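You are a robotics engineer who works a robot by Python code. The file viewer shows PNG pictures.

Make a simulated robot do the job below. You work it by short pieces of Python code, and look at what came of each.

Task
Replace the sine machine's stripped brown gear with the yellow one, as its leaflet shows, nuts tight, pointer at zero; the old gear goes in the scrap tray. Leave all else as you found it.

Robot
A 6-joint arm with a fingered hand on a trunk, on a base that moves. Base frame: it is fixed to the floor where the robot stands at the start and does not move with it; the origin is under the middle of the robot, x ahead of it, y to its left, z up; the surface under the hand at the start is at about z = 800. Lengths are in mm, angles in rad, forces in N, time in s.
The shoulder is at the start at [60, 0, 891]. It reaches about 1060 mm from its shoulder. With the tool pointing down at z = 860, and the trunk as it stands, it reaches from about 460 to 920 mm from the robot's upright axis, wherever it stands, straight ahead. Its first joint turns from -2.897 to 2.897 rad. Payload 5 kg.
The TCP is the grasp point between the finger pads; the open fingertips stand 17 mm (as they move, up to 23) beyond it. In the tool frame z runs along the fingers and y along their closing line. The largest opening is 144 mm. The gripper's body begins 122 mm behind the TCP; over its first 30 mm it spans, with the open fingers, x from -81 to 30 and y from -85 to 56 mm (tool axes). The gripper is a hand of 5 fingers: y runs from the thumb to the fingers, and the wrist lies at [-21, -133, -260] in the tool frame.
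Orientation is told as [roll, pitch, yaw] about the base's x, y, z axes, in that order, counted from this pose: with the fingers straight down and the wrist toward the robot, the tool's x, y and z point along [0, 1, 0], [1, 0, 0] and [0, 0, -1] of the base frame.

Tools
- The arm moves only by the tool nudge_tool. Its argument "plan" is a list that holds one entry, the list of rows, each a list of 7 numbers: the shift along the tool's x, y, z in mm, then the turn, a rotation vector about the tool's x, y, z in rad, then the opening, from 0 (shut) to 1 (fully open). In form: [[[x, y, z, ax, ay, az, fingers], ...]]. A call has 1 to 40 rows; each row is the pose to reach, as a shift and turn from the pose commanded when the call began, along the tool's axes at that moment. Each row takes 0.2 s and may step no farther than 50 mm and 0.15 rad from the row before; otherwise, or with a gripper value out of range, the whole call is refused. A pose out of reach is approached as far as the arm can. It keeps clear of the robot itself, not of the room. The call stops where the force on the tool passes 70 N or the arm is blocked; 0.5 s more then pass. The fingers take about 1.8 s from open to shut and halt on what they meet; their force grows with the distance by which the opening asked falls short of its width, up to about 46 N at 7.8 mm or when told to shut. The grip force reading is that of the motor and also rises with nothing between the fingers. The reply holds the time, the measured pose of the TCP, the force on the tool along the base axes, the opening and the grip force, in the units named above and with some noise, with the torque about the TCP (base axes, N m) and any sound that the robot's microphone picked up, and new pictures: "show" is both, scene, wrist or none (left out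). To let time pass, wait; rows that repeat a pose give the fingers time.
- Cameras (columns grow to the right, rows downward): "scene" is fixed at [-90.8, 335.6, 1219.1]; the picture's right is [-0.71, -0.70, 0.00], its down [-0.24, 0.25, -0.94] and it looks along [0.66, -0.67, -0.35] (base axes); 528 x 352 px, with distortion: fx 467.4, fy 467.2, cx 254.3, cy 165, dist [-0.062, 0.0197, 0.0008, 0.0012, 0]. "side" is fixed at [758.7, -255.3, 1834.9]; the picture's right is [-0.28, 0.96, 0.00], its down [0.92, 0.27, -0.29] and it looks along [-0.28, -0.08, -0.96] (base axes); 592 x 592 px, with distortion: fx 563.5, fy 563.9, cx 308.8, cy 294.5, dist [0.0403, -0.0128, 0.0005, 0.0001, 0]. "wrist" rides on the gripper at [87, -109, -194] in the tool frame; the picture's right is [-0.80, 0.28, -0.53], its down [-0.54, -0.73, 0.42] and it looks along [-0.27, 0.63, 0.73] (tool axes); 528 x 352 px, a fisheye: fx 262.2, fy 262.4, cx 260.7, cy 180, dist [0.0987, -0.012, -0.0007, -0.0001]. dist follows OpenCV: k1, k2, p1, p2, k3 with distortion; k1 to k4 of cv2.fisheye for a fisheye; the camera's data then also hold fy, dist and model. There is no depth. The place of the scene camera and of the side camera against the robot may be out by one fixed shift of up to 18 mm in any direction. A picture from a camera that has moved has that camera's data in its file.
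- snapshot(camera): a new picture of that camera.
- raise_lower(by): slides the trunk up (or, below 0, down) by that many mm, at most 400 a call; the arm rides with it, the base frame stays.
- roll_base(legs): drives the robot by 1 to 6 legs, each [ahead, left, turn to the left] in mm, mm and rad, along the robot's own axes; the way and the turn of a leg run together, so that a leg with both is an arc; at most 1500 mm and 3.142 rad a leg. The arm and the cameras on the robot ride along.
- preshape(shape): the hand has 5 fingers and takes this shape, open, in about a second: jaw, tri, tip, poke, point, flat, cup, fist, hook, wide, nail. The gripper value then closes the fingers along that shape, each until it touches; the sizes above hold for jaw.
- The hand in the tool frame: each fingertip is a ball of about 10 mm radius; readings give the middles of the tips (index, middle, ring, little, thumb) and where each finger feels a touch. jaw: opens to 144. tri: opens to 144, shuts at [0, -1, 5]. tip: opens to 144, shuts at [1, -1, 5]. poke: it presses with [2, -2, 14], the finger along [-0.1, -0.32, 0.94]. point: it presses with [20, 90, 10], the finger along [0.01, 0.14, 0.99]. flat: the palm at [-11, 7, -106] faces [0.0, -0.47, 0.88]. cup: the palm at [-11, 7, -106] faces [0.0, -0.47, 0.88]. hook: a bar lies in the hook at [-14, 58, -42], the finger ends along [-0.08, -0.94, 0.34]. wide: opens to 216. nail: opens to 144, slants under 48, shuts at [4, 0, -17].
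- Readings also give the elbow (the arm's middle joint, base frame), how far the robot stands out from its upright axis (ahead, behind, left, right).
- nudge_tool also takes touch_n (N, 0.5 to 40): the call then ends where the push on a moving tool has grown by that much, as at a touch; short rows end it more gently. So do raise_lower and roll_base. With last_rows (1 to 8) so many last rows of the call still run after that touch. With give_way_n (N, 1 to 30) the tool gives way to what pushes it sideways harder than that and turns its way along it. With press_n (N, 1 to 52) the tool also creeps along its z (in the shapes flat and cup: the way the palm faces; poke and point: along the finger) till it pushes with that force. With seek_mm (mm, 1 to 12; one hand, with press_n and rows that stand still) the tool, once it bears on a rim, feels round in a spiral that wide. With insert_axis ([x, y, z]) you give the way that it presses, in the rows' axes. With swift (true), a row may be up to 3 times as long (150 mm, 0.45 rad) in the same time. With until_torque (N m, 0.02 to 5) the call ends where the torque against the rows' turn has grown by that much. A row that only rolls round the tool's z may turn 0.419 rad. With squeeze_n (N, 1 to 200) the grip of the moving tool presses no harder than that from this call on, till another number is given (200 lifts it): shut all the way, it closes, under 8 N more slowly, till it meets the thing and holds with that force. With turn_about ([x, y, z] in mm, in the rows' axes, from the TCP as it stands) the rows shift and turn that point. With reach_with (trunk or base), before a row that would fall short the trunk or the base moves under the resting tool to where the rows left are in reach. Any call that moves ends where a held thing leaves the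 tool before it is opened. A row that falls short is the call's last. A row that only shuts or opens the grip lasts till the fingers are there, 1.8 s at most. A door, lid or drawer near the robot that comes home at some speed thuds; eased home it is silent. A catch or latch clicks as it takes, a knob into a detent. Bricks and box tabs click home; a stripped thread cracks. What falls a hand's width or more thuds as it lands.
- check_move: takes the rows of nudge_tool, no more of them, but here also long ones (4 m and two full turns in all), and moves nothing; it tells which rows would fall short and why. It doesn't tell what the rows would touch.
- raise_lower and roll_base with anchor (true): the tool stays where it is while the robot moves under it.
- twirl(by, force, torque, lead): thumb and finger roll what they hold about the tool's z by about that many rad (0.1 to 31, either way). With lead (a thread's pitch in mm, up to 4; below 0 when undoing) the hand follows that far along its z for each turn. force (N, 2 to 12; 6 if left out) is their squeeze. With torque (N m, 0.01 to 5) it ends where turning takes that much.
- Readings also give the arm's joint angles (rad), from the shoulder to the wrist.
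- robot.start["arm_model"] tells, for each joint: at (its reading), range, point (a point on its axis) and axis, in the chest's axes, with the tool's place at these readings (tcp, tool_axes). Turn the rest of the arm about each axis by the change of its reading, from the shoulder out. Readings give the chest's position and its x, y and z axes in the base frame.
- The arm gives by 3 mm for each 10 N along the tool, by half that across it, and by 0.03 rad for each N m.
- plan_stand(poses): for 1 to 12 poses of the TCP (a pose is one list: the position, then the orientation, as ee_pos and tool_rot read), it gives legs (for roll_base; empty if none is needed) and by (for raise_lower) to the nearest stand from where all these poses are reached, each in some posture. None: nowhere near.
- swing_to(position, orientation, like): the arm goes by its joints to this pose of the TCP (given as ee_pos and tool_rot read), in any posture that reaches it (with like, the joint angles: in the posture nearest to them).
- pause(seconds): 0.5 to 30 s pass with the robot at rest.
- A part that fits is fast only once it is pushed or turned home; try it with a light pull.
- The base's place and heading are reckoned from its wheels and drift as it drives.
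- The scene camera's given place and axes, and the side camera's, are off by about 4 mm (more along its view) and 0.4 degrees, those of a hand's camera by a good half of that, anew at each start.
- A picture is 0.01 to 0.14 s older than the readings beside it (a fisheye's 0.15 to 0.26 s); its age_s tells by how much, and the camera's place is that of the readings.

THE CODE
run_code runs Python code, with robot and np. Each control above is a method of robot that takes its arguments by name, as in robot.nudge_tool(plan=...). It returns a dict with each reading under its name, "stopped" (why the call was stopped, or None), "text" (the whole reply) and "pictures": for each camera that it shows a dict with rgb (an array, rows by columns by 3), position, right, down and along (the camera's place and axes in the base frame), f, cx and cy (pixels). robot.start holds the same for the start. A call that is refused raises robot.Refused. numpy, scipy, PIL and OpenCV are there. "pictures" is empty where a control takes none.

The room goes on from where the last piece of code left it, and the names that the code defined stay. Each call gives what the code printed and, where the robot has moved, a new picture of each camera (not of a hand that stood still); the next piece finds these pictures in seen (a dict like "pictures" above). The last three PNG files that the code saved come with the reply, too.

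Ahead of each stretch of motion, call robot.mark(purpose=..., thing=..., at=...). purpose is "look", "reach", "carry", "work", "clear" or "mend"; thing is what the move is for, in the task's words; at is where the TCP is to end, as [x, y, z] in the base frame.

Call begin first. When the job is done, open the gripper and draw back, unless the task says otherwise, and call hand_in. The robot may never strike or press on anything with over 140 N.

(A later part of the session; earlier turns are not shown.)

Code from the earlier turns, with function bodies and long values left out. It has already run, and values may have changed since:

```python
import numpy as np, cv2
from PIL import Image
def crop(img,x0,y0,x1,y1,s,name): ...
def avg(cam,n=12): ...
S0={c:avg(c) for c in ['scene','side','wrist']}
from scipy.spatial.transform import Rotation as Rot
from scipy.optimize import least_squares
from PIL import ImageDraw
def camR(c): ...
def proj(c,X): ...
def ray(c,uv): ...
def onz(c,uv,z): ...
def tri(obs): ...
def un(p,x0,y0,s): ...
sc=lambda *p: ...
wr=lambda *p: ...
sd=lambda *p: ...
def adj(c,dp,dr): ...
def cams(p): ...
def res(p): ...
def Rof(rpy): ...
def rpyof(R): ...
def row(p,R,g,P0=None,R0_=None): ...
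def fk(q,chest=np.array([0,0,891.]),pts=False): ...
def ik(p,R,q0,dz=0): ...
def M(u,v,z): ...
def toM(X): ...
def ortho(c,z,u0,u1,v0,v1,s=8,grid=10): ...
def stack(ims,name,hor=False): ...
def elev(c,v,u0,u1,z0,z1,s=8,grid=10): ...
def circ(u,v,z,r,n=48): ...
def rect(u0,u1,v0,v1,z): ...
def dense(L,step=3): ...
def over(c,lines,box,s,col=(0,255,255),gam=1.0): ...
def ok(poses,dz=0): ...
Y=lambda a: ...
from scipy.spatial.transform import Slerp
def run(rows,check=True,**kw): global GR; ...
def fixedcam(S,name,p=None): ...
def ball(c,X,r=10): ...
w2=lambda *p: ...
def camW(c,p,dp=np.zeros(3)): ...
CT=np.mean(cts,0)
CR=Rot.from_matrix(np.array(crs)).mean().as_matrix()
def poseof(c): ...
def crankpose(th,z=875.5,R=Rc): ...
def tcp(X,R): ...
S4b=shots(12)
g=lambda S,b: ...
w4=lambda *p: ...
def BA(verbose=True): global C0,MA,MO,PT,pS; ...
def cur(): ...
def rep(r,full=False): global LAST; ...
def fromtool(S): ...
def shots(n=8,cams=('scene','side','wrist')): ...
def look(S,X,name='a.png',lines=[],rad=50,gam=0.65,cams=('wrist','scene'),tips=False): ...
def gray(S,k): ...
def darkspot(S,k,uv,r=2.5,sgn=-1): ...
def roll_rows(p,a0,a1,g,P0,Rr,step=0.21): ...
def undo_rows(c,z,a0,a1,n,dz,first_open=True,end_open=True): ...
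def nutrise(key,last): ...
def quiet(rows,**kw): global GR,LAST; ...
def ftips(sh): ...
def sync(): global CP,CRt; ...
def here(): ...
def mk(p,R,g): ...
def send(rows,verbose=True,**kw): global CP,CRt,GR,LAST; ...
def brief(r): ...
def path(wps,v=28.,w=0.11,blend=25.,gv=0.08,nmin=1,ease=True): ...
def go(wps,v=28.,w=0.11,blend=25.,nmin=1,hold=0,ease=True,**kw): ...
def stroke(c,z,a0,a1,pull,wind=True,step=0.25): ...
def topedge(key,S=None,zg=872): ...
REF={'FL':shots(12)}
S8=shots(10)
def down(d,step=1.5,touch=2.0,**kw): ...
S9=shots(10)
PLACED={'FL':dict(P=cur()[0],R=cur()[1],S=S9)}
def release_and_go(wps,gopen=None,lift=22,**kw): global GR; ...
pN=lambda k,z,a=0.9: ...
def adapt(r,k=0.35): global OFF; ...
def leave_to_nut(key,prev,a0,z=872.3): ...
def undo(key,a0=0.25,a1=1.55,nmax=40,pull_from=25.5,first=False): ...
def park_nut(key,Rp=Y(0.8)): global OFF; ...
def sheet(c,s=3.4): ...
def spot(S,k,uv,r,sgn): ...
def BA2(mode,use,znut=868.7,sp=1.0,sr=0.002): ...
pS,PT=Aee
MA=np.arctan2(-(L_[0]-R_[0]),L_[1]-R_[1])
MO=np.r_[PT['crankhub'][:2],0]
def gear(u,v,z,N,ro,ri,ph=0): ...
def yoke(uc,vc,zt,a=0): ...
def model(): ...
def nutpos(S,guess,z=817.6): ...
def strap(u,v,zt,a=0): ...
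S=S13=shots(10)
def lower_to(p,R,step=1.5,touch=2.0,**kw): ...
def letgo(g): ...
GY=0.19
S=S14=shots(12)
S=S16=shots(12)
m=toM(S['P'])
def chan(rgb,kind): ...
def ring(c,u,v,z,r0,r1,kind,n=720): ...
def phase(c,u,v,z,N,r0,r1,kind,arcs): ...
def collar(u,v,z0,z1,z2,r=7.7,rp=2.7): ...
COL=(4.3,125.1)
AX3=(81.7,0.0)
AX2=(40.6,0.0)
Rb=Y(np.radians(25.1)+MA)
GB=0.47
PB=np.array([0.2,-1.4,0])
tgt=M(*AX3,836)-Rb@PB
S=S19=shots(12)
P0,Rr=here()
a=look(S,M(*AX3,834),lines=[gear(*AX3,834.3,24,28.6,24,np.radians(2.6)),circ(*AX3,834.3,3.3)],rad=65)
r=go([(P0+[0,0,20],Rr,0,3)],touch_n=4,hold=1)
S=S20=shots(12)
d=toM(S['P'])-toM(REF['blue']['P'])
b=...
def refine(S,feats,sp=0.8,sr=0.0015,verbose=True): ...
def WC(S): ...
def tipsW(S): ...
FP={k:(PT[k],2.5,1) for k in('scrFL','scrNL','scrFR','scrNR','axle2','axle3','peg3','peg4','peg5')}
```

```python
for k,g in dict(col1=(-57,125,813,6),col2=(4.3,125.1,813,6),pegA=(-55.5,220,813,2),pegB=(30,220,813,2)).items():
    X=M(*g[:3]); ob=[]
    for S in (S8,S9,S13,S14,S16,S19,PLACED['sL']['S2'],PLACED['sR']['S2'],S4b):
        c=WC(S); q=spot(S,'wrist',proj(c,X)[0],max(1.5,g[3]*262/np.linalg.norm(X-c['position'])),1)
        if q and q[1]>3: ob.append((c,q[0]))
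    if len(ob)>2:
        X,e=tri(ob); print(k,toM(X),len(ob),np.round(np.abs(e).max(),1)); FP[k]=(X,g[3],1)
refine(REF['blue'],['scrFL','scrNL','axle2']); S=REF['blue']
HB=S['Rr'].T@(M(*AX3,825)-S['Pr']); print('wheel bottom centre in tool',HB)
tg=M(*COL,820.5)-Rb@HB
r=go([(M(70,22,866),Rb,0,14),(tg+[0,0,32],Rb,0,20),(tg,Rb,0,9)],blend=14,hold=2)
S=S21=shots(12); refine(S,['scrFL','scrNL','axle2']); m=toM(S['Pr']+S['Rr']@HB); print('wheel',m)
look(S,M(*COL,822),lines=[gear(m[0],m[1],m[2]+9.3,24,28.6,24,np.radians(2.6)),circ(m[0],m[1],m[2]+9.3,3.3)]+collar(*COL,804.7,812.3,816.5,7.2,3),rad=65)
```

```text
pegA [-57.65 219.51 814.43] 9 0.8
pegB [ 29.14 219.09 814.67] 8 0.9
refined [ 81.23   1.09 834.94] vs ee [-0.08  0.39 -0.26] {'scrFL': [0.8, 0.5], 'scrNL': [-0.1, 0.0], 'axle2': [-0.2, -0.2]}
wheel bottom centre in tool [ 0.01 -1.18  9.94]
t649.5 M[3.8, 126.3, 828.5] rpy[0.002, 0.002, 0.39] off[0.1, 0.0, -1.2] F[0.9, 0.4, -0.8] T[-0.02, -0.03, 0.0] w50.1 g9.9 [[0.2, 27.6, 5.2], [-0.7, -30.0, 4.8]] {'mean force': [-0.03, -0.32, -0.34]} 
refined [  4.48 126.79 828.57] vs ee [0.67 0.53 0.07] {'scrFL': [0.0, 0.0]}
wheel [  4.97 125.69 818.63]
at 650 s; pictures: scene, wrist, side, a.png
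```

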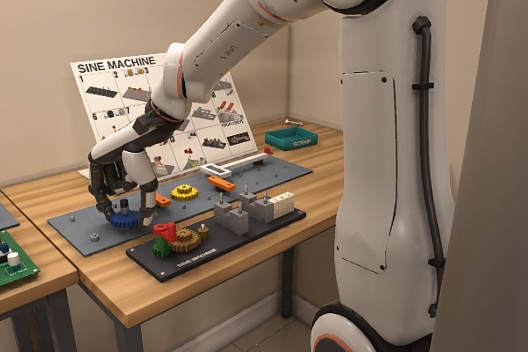

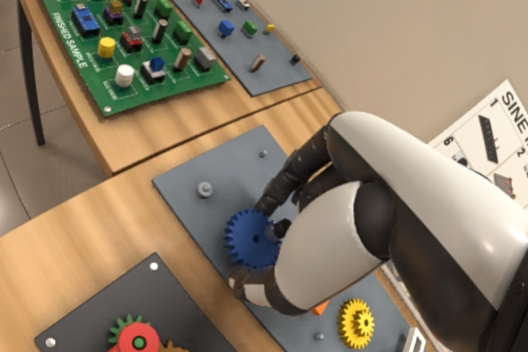

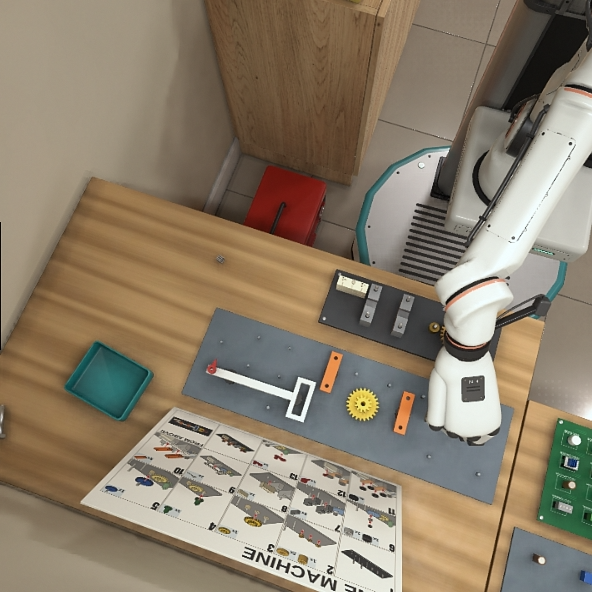

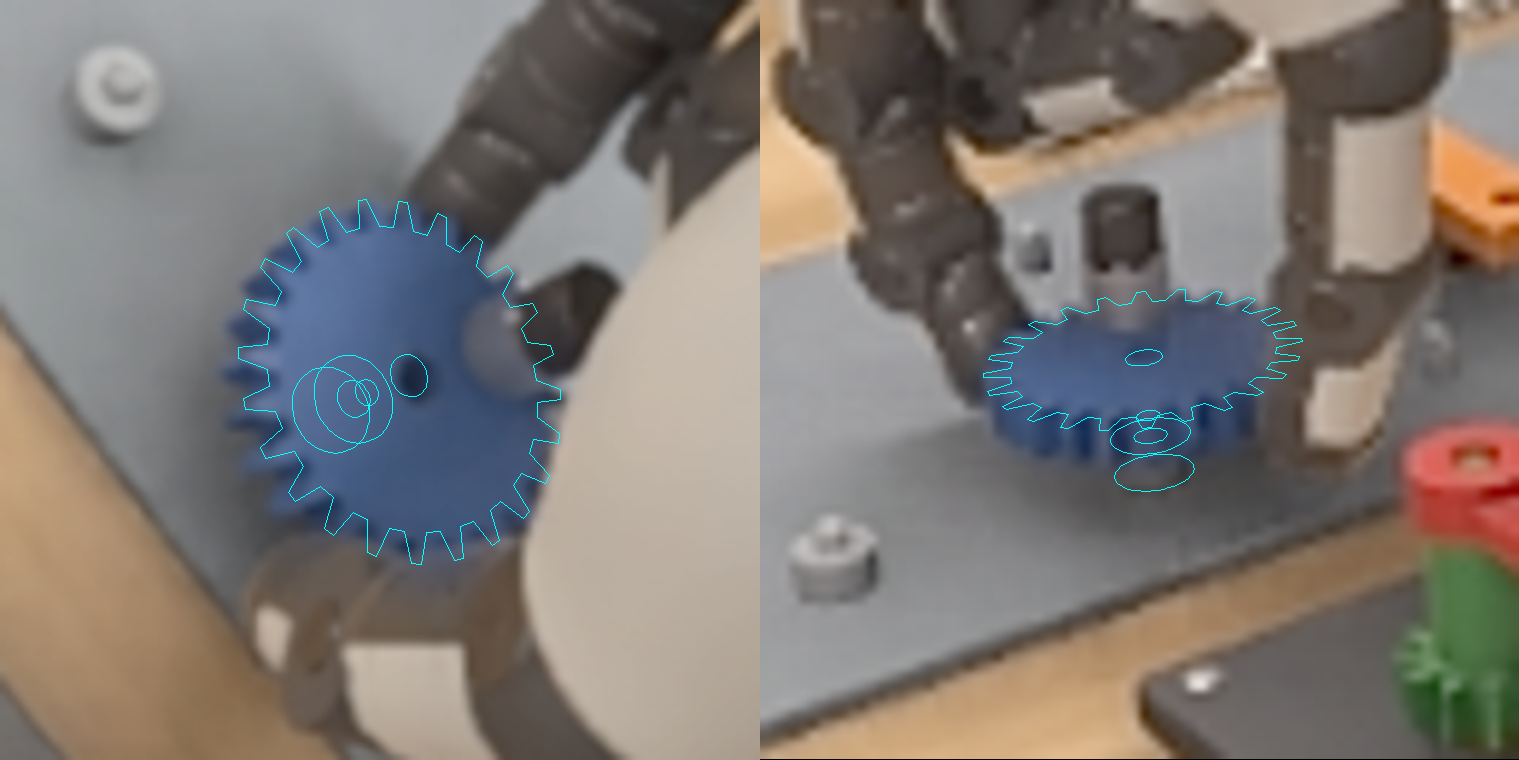

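```python
def dM(du,dv,dz=0): return M(du,dv,dz)-MO
P0,Rr=here()
r=lower_to(P0+dM(-0.5,-0.5,-10),Rr,step=1.0,touch=2.5)
S=S22=shots(12); refine(S,['scrFL','scrNL','pegA']); m=toM(S['Pr']+S['Rr']@HB); print('wheel',m)
look(S,M(*COL,822),lines=[gear(COL[0],COL[1],821.6,24,28.6,24,np.radians(2.6)),circ(*COL,821.6,3.3)],rad=65)
```

```text
t651.6 M[4.3, 126.5, 823.7] rpy[0.002, 0.002, 0.39] off[0.8, -0.9, -0.5] F[0.5, 0.8, -0.1] T[0.02, 0.04, 0.0] w50.5 g10.3 [[0.0, 27.7, 6.2], [-0.7, -29.8, 5.3]]  stopped in row 8: the force on the tool changed by as much as was asked; the commanded pos
refined [  4.   125.88 824.09] vs ee [-0.31 -0.6   0.39] {'scrFL': [-0.0, 0.0], 'pegA': [0.0, 0.0]}
wheel [  4.47 124.79 814.15]
at 652 s; pictures: scene, wrist, side, a.png
```

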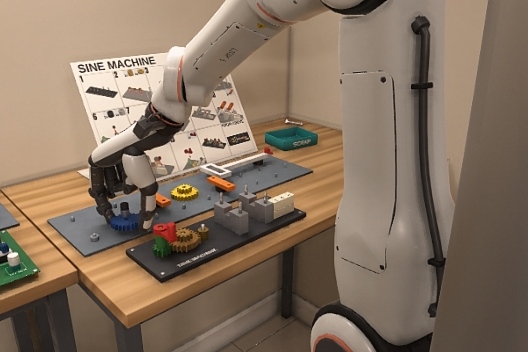

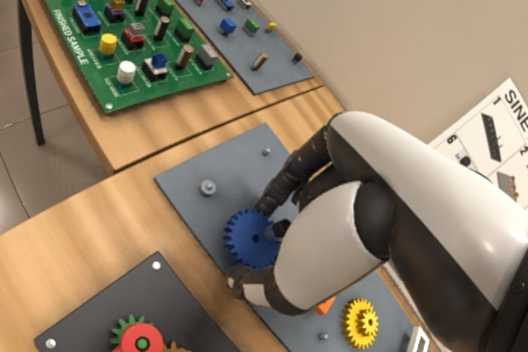

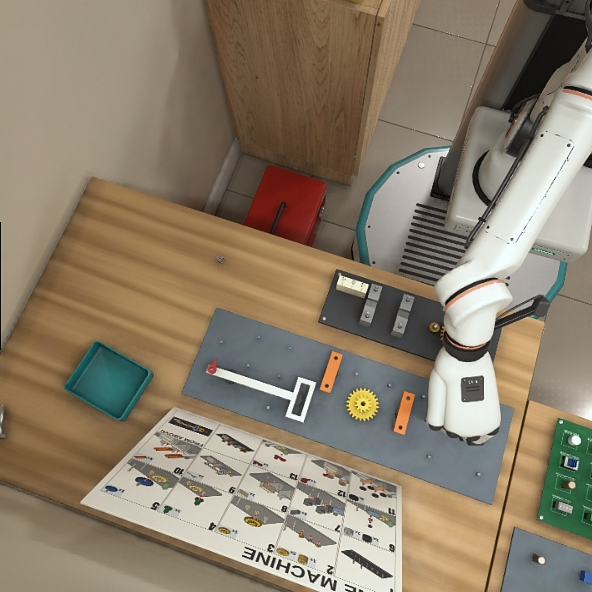

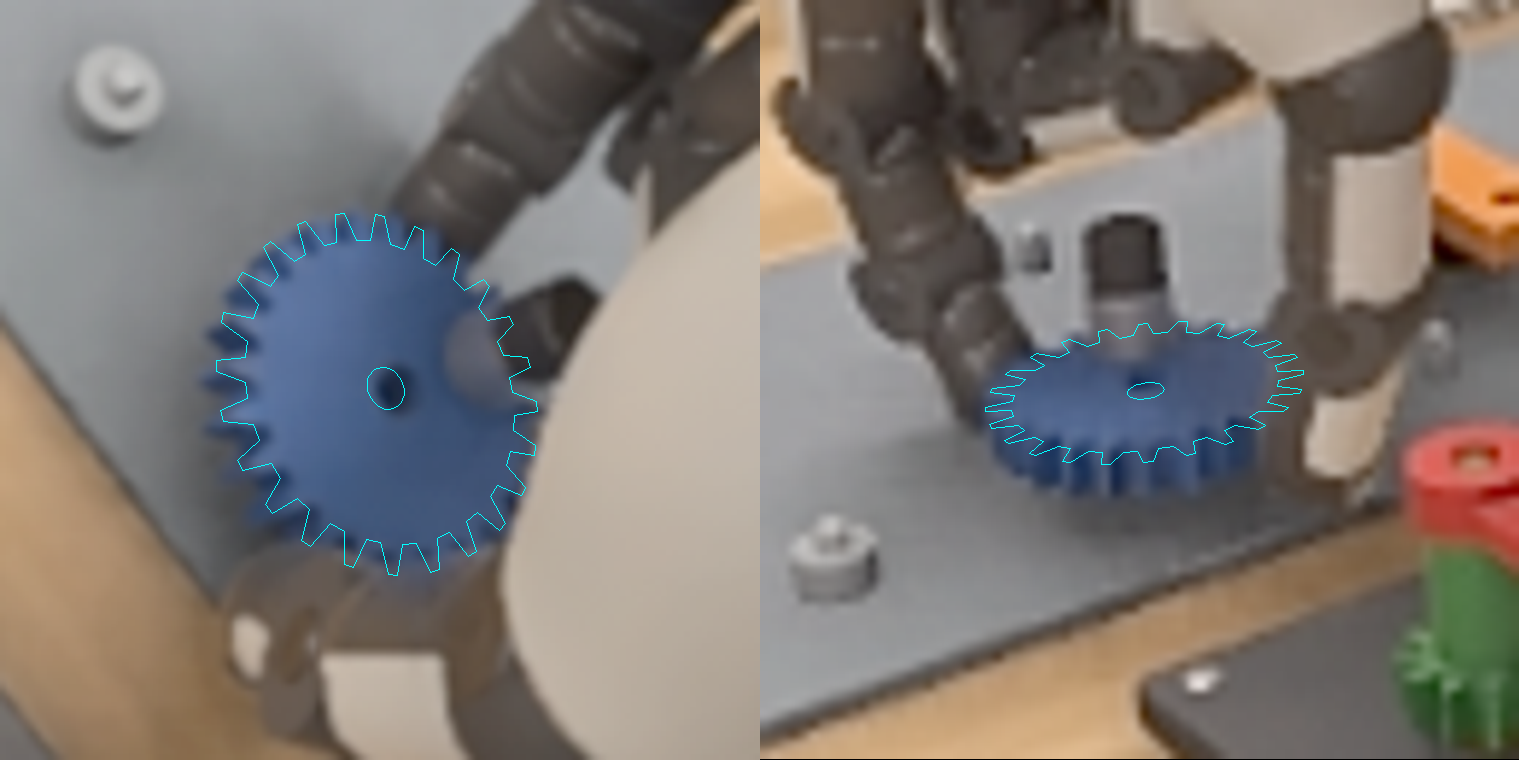

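```python
PLACED['blue']=dict(P=cur()[0],R=cur()[1],S=S22)
robot.mark(purpose='clear',thing='blue wheel',at=(here()[0]+[0,0,40]).tolist())
letgo(GB); S=PLACED['blue']['S2']=shots(10); refine(S,['scrFL','scrNL','pegA'])
look(S,M(*COL,822),lines=[gear(COL[0],COL[1],821.6,24,28.6,24,np.radians(2.6)),circ(*COL,821.6,3.3)],rad=65,name='b.png')
c=fixedcam(S,'side'); print('small',phase(c,*AX2,834.5,12,11.5,14,'R',[(0,360),(45,200),(200,360)]))
refine(S20,['scrFL','scrNL','axle2']); print('small, wrist',phase(WC(S20),*AX2,834.5,12,11.5,14,'R',[(0,360),(45,200),(200,330)]))
ortho(WC(S20),834.5,-20,80,-40,40,10).save('a.png')
for a in (0.40,0.444,0.47,0.5,0.55):
    c=robot.check_move(plan=[[mk(M(40.6,1,z),Y(a),0.3) for z in (890,865,841)]]); print(a,c['text'][:60])
```

```text
t653.7 M[4.3, 126.5, 823.8] rpy[0.002, 0.002, 0.39] off[0.8, -0.9, -0.4] F[0.2, 0.8, -0.3] T[-0.01, 0.0, 0.02] w66.5 g0.1  {'mean force': [0.02, 0.13, -0.12]} 
refined [  3.98 126.04 824.17] vs ee [-0.33 -0.44  0.37] {'scrFL': [-0.0, 0.0], 'pegA': [0.0, 0.0]}
small [(2.5, 0.3), (1.9, 0.4), (3.1, 1.2)]
refined [ 81.27   1.71 854.14] vs ee [ 0.2   0.02 -0.36] {'scrFL': [0.4, 0.2], 'scrNL': [-0.1, 0.0], 'axle2': [-0.2, -0.1]}
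small, wrist [(12.7, 14.0), (11.2, 5.1), (12.3, 22.5)]
0.4 every row is in reach
fingertips at the last pose, as now be
0.444 every row is in reach
fingertips at the last pose, as now be
0.47 every row is in reach
fingertips at the last pose, as now be
0.5 every row is in reach
fingertips at the last pose, as now be
0.55 every row is in reach
fingertips at the last pose, as now be
at 654 s; pictures: scene, wrist, side, b.png, a.png
```

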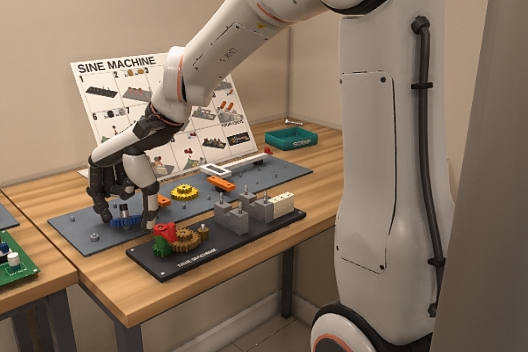

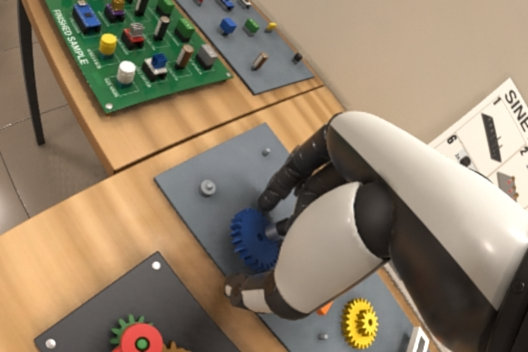

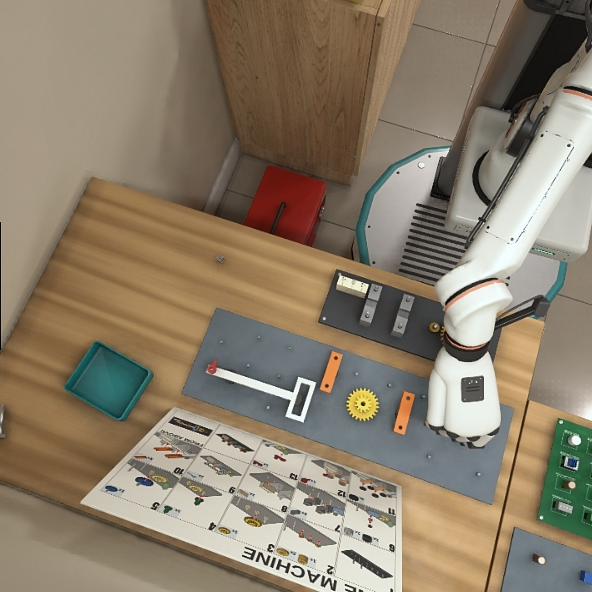

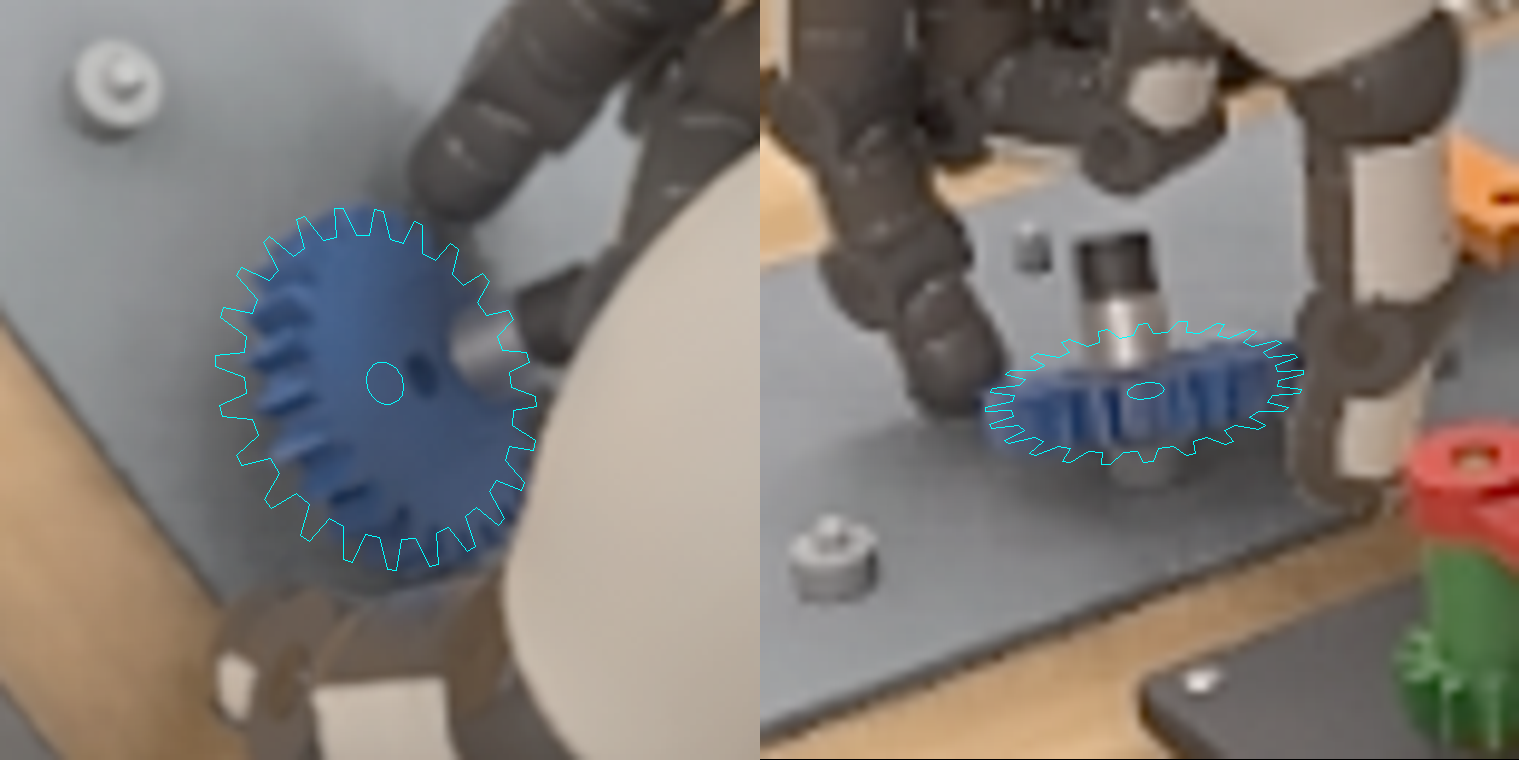

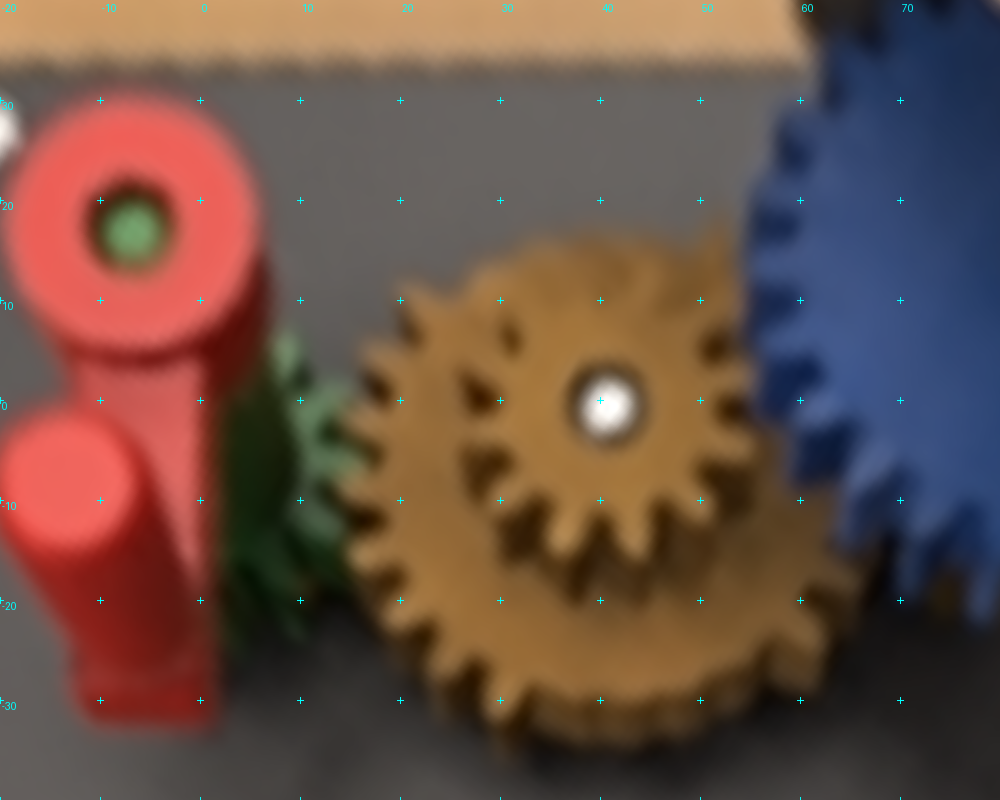

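```python
Rg=Y(np.radians(27.4)+MA); GG=0.265; PG=np.array([0.2,-0.9,0])
OFF=np.array([0.2,-0.3,-0.3])
P0,Rr=here(); tgt=M(*AX2,842)-Rg@PG
robot.mark(purpose='reach',thing='brown gear',at=tgt.tolist())
r=go([(P0+[0,0,45],Rr,GB,12),(M(22,70,900),Rg,0.36),(tgt+[0,0,58],Rg,GG,18),(tgt+[0,0,16],Rg,GG,10)],blend=14,hold=2); adapt(r,0.5)
S=S23=shots(12); refine(S,['scrFL','scrNL','axle2','axle3']); print(r['fingertips'])
look(S,M(*AX2,845),lines=[gear(*AX2,834.5,12,15.4,10.7,np.radians(12.4)),circ(*AX2,823.3,28.5)],rad=65,tips=True)
look(S,M(*COL,820),lines=collar(*COL,804.7,812.3,816.5,7.2,3),rad=45,cams=('wrist','scene','side'),name='b.png')
```

```text
t657.7 M[40.9, 0.6, 857.5] rpy[-0.001, 0.003, 0.431] off[-0.1, -0.8, -0.8] F[0.4, 0.2, 0.0] T[-0.02, -0.02, 0.03] w38.3 g0.1  {'mean force': [-0.12, -0.11, -0.02]} 
refined [ 40.     1.11 858.63] vs ee [-0.87  0.52  1.13] {'scrFL': [0.2, -0.0], 'scrNL': [-0.1, -0.1]}
[[-0.4, 28.9, 5.8], [-11.0, -4.9, -66.4], [-34.6, -10.1, -77.9], [-50.9, -11.2, -88.1], [0.4, -30.6, 4.5]]
at 658 s; pictures: scene, wrist, side, a.png, b.png
```

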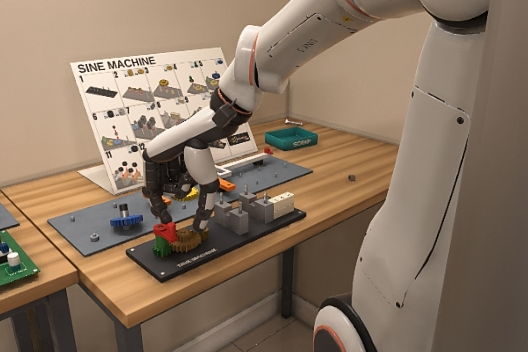

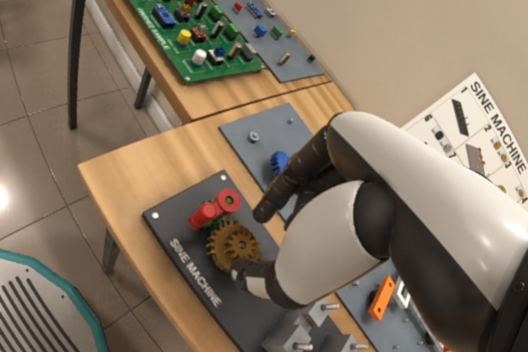

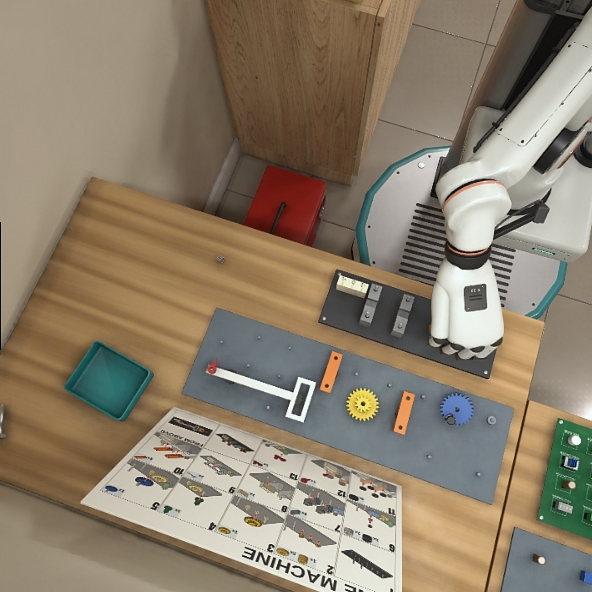

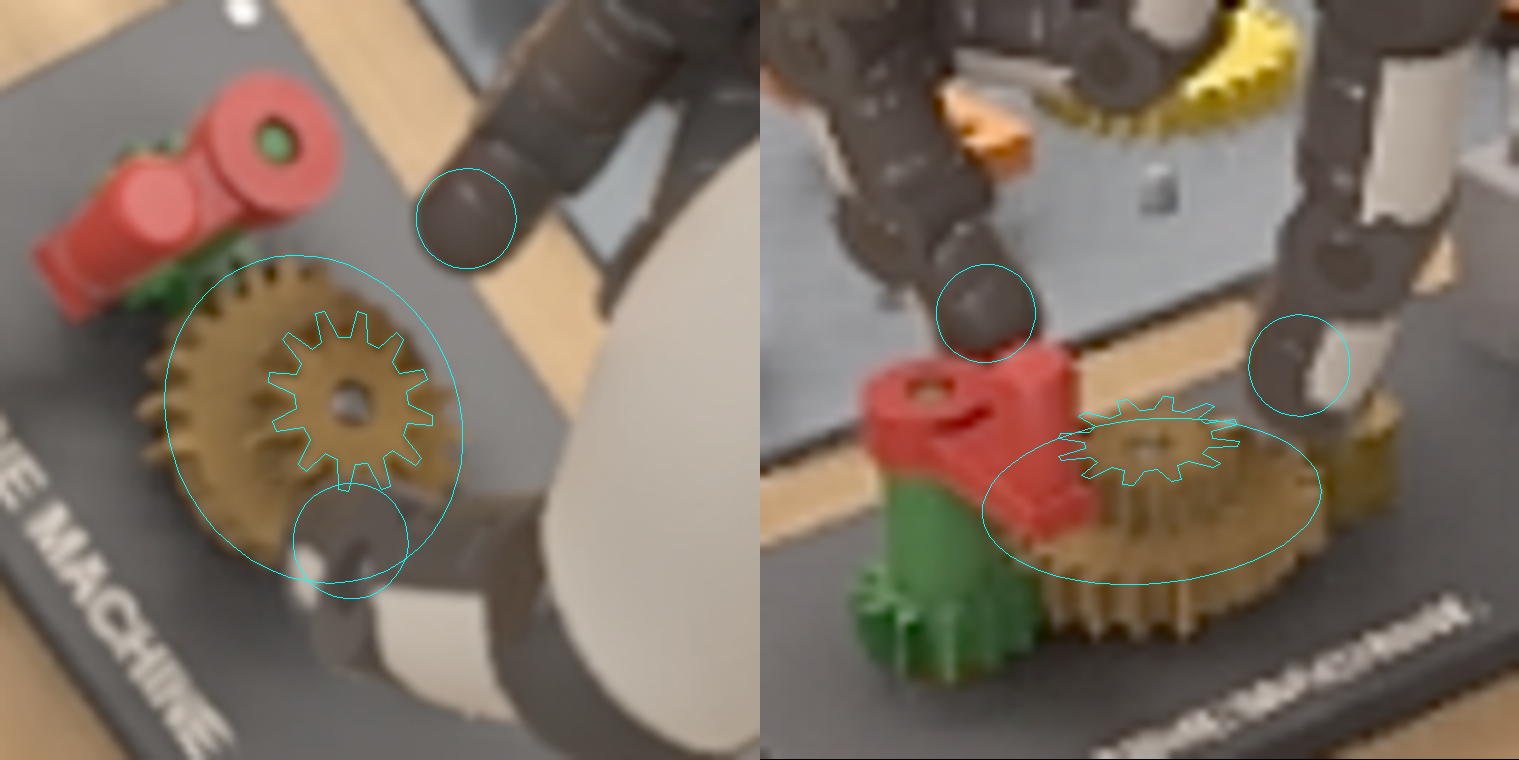

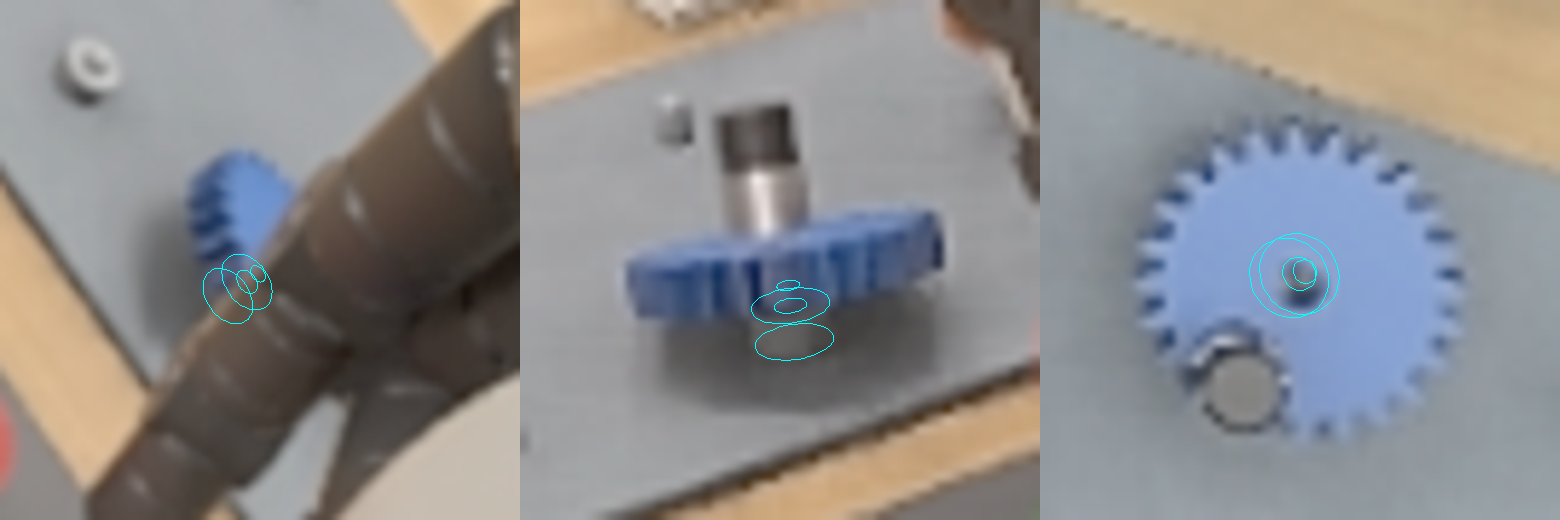

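```python
P0,Rr=here()
r=go([(P0+dM(0.2,-0.3,-16.5),Rg,GG)],v=5,touch_n=3); assert not r['stopped']
P0,Rr=here(); r=send([mk(P0,Rr,0)]*2,squeeze_n=9); print(r['fingertips'])
REF['brown']=S=shots(12); refine(S,['scrFL','scrNL'])
def g2(u,v,zt,ph=12.4): return [gear(u,v,zt,12,15.4,10.7,np.radians(ph)),circ(u,v,zt-11.2,28.5),circ(u,v,zt,3.5)]
a=look(S,M(*AX2,834),lines=g2(*AX2,834.3),rad=55)
robot.mark(purpose='carry',thing='brown gear',at=[705,-620,835])
r=go([(P0+[0,0,13],Rr,0,2.5)],touch_n=4,hold=1)
S=S24=shots(12); refine(S,['scrFL','scrNL']); d=toM(S['Pr'])-toM(REF['brown']['Pr'])
b=look(S,M(*AX2,840),lines=g2(AX2[0]+d[0],d[1],834.3+d[2]),rad=55)
stack([a,b],'a.png').resize((1400,1400)).save('a.png')
```

```text
t659.2 M[41.2, -0.1, 842.2] rpy[-0.001, 0.004, 0.431] off[-0.5, -0.9, 0.4] F[-0.3, -0.1, -0.4] T[-0.02, 0.01, -0.06] w38.3 g0.0   
t660.9 M[39.7, 0.1, 843.5] rpy[-0.002, 0.003, 0.431] off[-0.2, 0.6, 1.7] F[0.4, 0.2, 2.5] T[0.0, -0.01, 0.0] w21.5 g7.1 [[0.1, 17.0, 10.0], [0.1, -14.3, 7.1]] {'mean force': [-0.24, 0.07, 0.85]} 
[[-0.6, 20.8, 5.7], [-12.1, -5.4, -77.5], [-34.8, -8.6, -88.2], [-51.5, -10.3, -95.6], [-0.3, -23.4, 3.8]]
refined [ 40.51  -0.01 843.13] vs ee [ 0.81 -0.15 -0.37] {'scrFL': [0.3, 0.3], 'scrNL': [-0.2, -0.1]}
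t662.0 M[38.9, -0.8, 847.8] rpy[-0.001, 0.003, 0.431] off[-0.9, 1.5, 4.0] F[-0.1, 1.0, 8.0] T[0.01, 0.07, -0.03] w19.6 g8.5 [[-0.6, 12.2, 13.5], [-1.7, -13.9, 12.2]]  stopped in row 3: the force on the tool changed by as much as was asked; the commanded pos
refined [ 39.82   0.08 847.65] vs ee [ 0.88  0.88 -0.15] {'scrFL': [0.2, 0.1], 'scrNL': [-0.1, -0.1]}
at 662 s; pictures: scene, wrist, side, a.png
```

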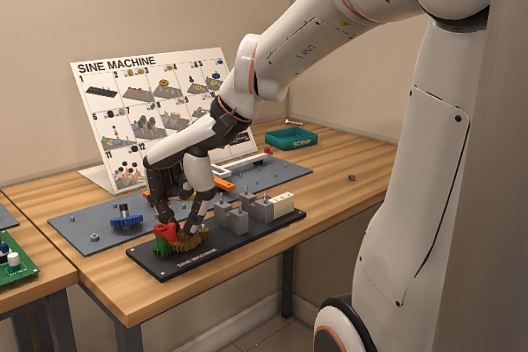

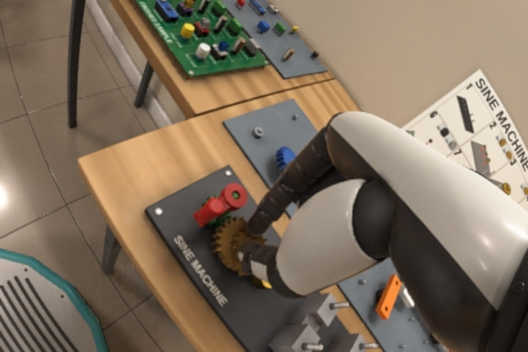

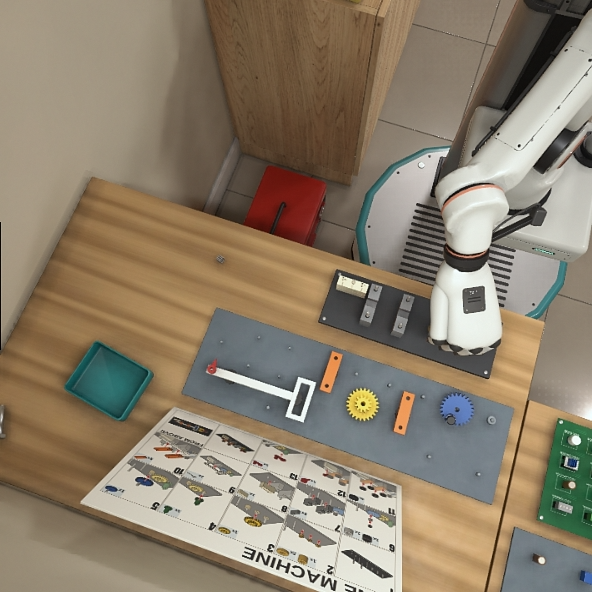

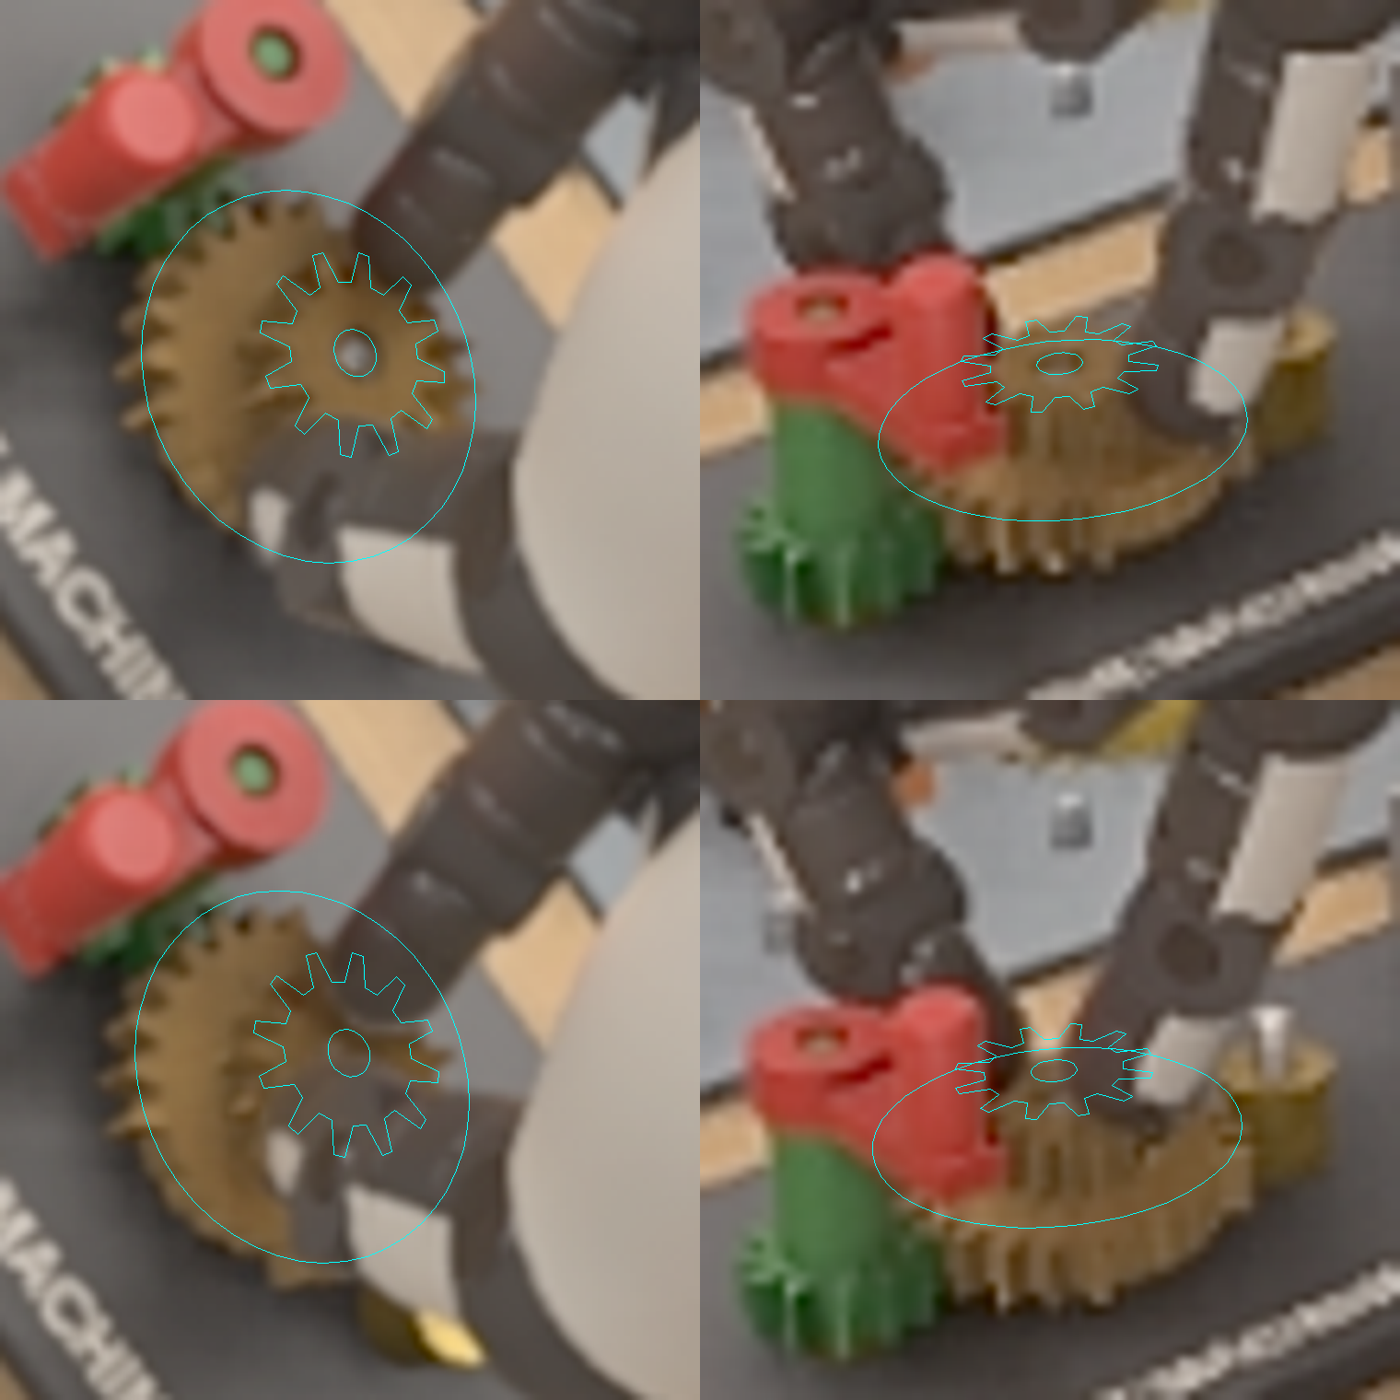

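```python
robot.mark(purpose='mend',thing='brown gear',at=M(40.6,0.8,862).tolist())
P0,Rr=here()
r=go([(P0+[0,0,5],Rr,0.15,4),(M(40.5,0.7,862),Rg,GG,6)])
r=robot.preshape(shape='nail'); LAST=r; GR=1.0; print(r['fingertips'],r['width'])
r=send([mk(*here(),0.29)]*3); print(r['fingertips'])
S=S25=shots(12); refine(S,['scrFL','scrNL'])
look(S,M(*AX2,865),lines=g2(*AX2,833.7),rad=80,tips=True)
```

```text
t664.6 M[38.9, 0.1, 862.4] rpy[-0.002, 0.003, 0.431] off[-0.5, 1.1, -0.1] F[0.3, 0.0, 1.1] T[0.02, 0.03, 0.02] w35.3 g0.0   
[[-0.4, 74.9, 6.5], [-13.9, -6.0, -66.3], [-35.5, -10.0, -78.5], [-50.2, -11.6, -88.4], [-0.4, -81.7, 3.1]] 134.2
t668.0 M[39.4, 0.4, 862.5] rpy[-0.001, 0.003, 0.431] off[-0.2, 0.6, -0.0] F[-0.5, 0.2, -0.4] T[0.02, 0.01, 0.02] w41.3 g0.0  {'mean force': [0.34, 0.11, 0.08]} 
[[2.1, 31.4, -15.7], [-13.9, -6.0, -66.3], [-35.5, -10.0, -78.5], [-50.2, -11.6, -88.4], [1.9, -31.5, -17.9]]
refined [ 39.19   0.66 862.87] vs ee [-0.19  0.24  0.37] {'scrFL': [0.2, 0.0], 'scrNL': [-0.1, -0.1]}
at 668 s; pictures: scene, wrist, side, a.png
```

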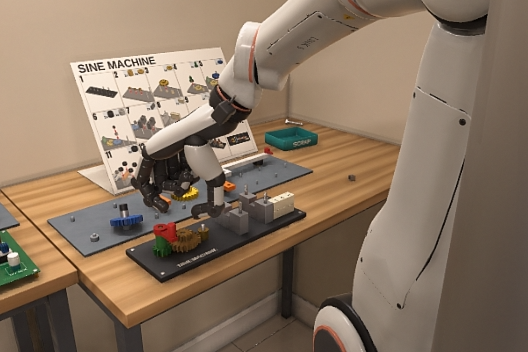

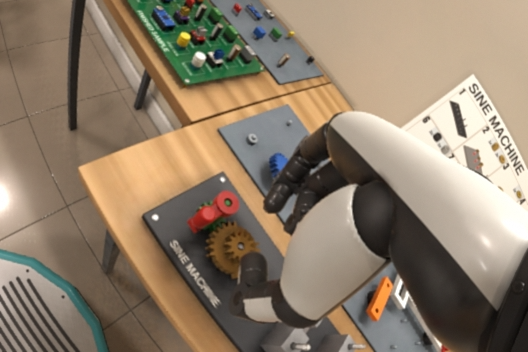

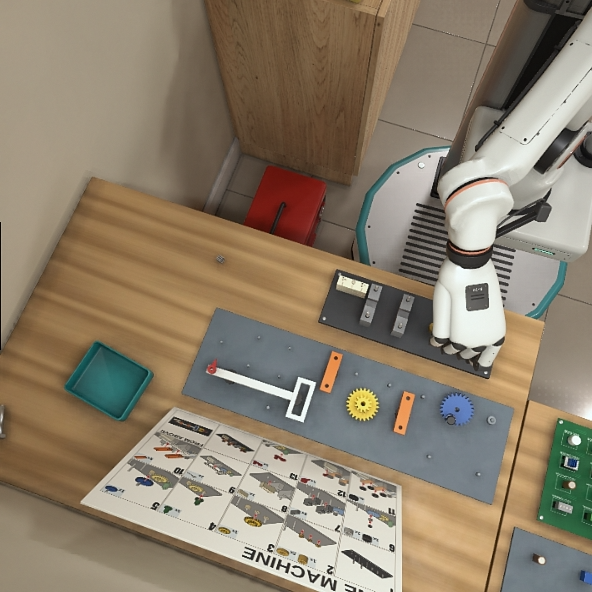

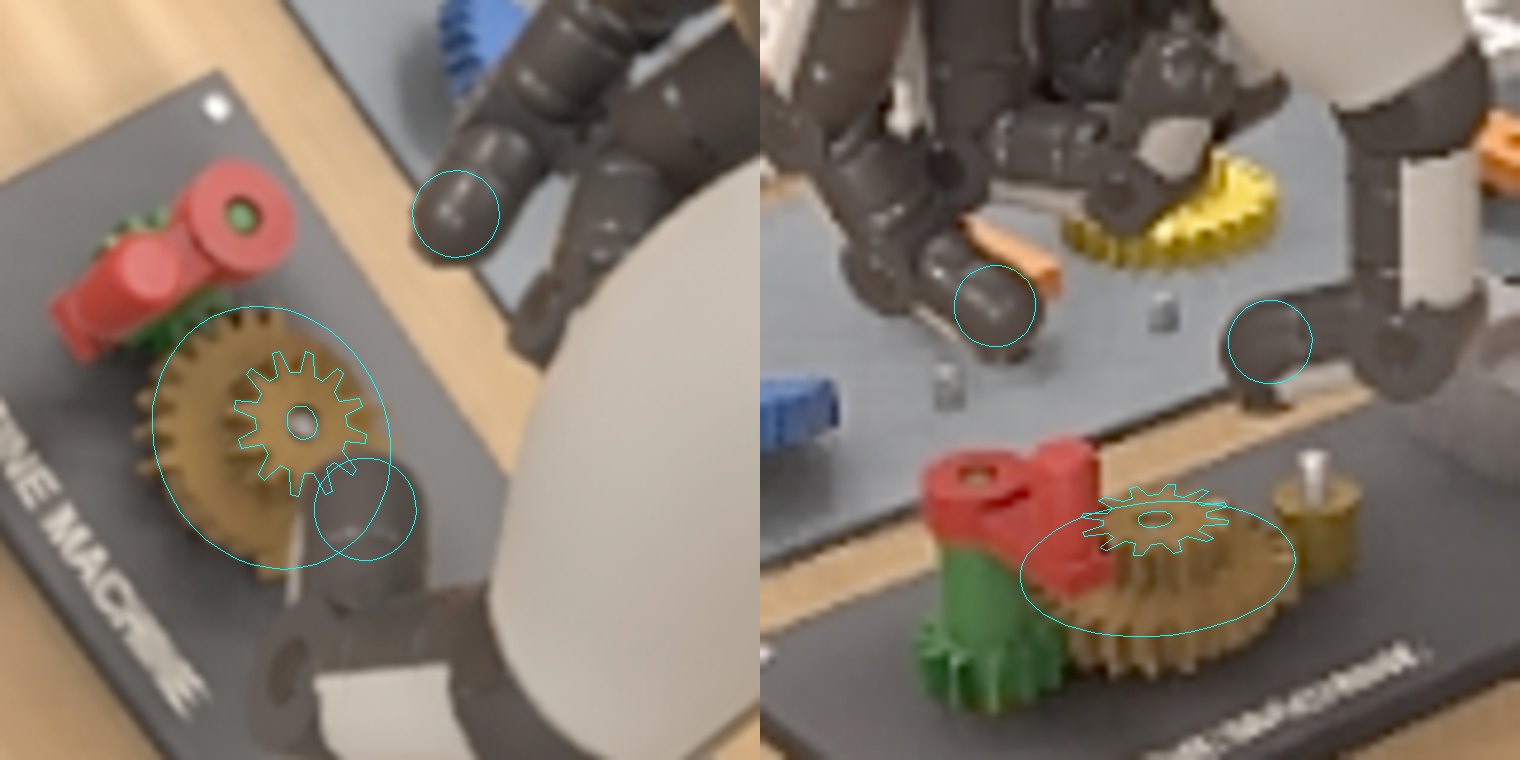

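```python
def toolplane(S,cam,x=2,y0=-75,y1=75,z0=-50,z1=12,s=10):
    c=WC(S) if cam=='wrist' else fixedcam(S,cam); P,R=S.get('Pr',S['P']),S.get('Rr',S['R'])
    yy,zz=np.meshgrid(np.arange(y1,y0,-1/s),np.arange(z0,z1,1/s)); X=P+np.c_[np.full(yy.size,x),yy.ravel(),zz.ravel()]@R.T
    uv=proj(c,X).astype(np.float32); im=cv2.remap(c['rgb'],uv[:,0].reshape(yy.shape),uv[:,1].reshape(yy.shape),cv2.INTER_CUBIC)
    im=Image.fromarray((255*(im/255.)**0.6).astype(np.uint8)); d=ImageDraw.Draw(im)
    for y in range(-70,71,10):
        d.text(((y1-y)*s+2,2),str(y),fill=(0,255,255))
        for z in range(int(z0),int(z1),10):
            a,b=(y1-y)*s,(z-z0)*s; d.line([a-3,b,a+3,b],fill=(0,255,255)); d.line([a,b-3,a,b+3],fill=(0,255,255))
    for z in range(int(z0),int(z1),10): d.text((2,(z-z0)*s),str(z),fill=(0,255,255))
    for i in (0,4):
        t=S['tips'][i]; a,b=(y1-t[1])*s,(t[2]-z0)*s; d.ellipse([a-8.2*s,b-8.2*s,a+8.2*s,b+8.2*s],outline=(0,255,255))
    return im
stack([toolplane(S25,'scene'),toolplane(S4b,'scene',0,z0=-30,z1=30)],'a.png')
```

```text
at 668 s; pictures: a.png
```

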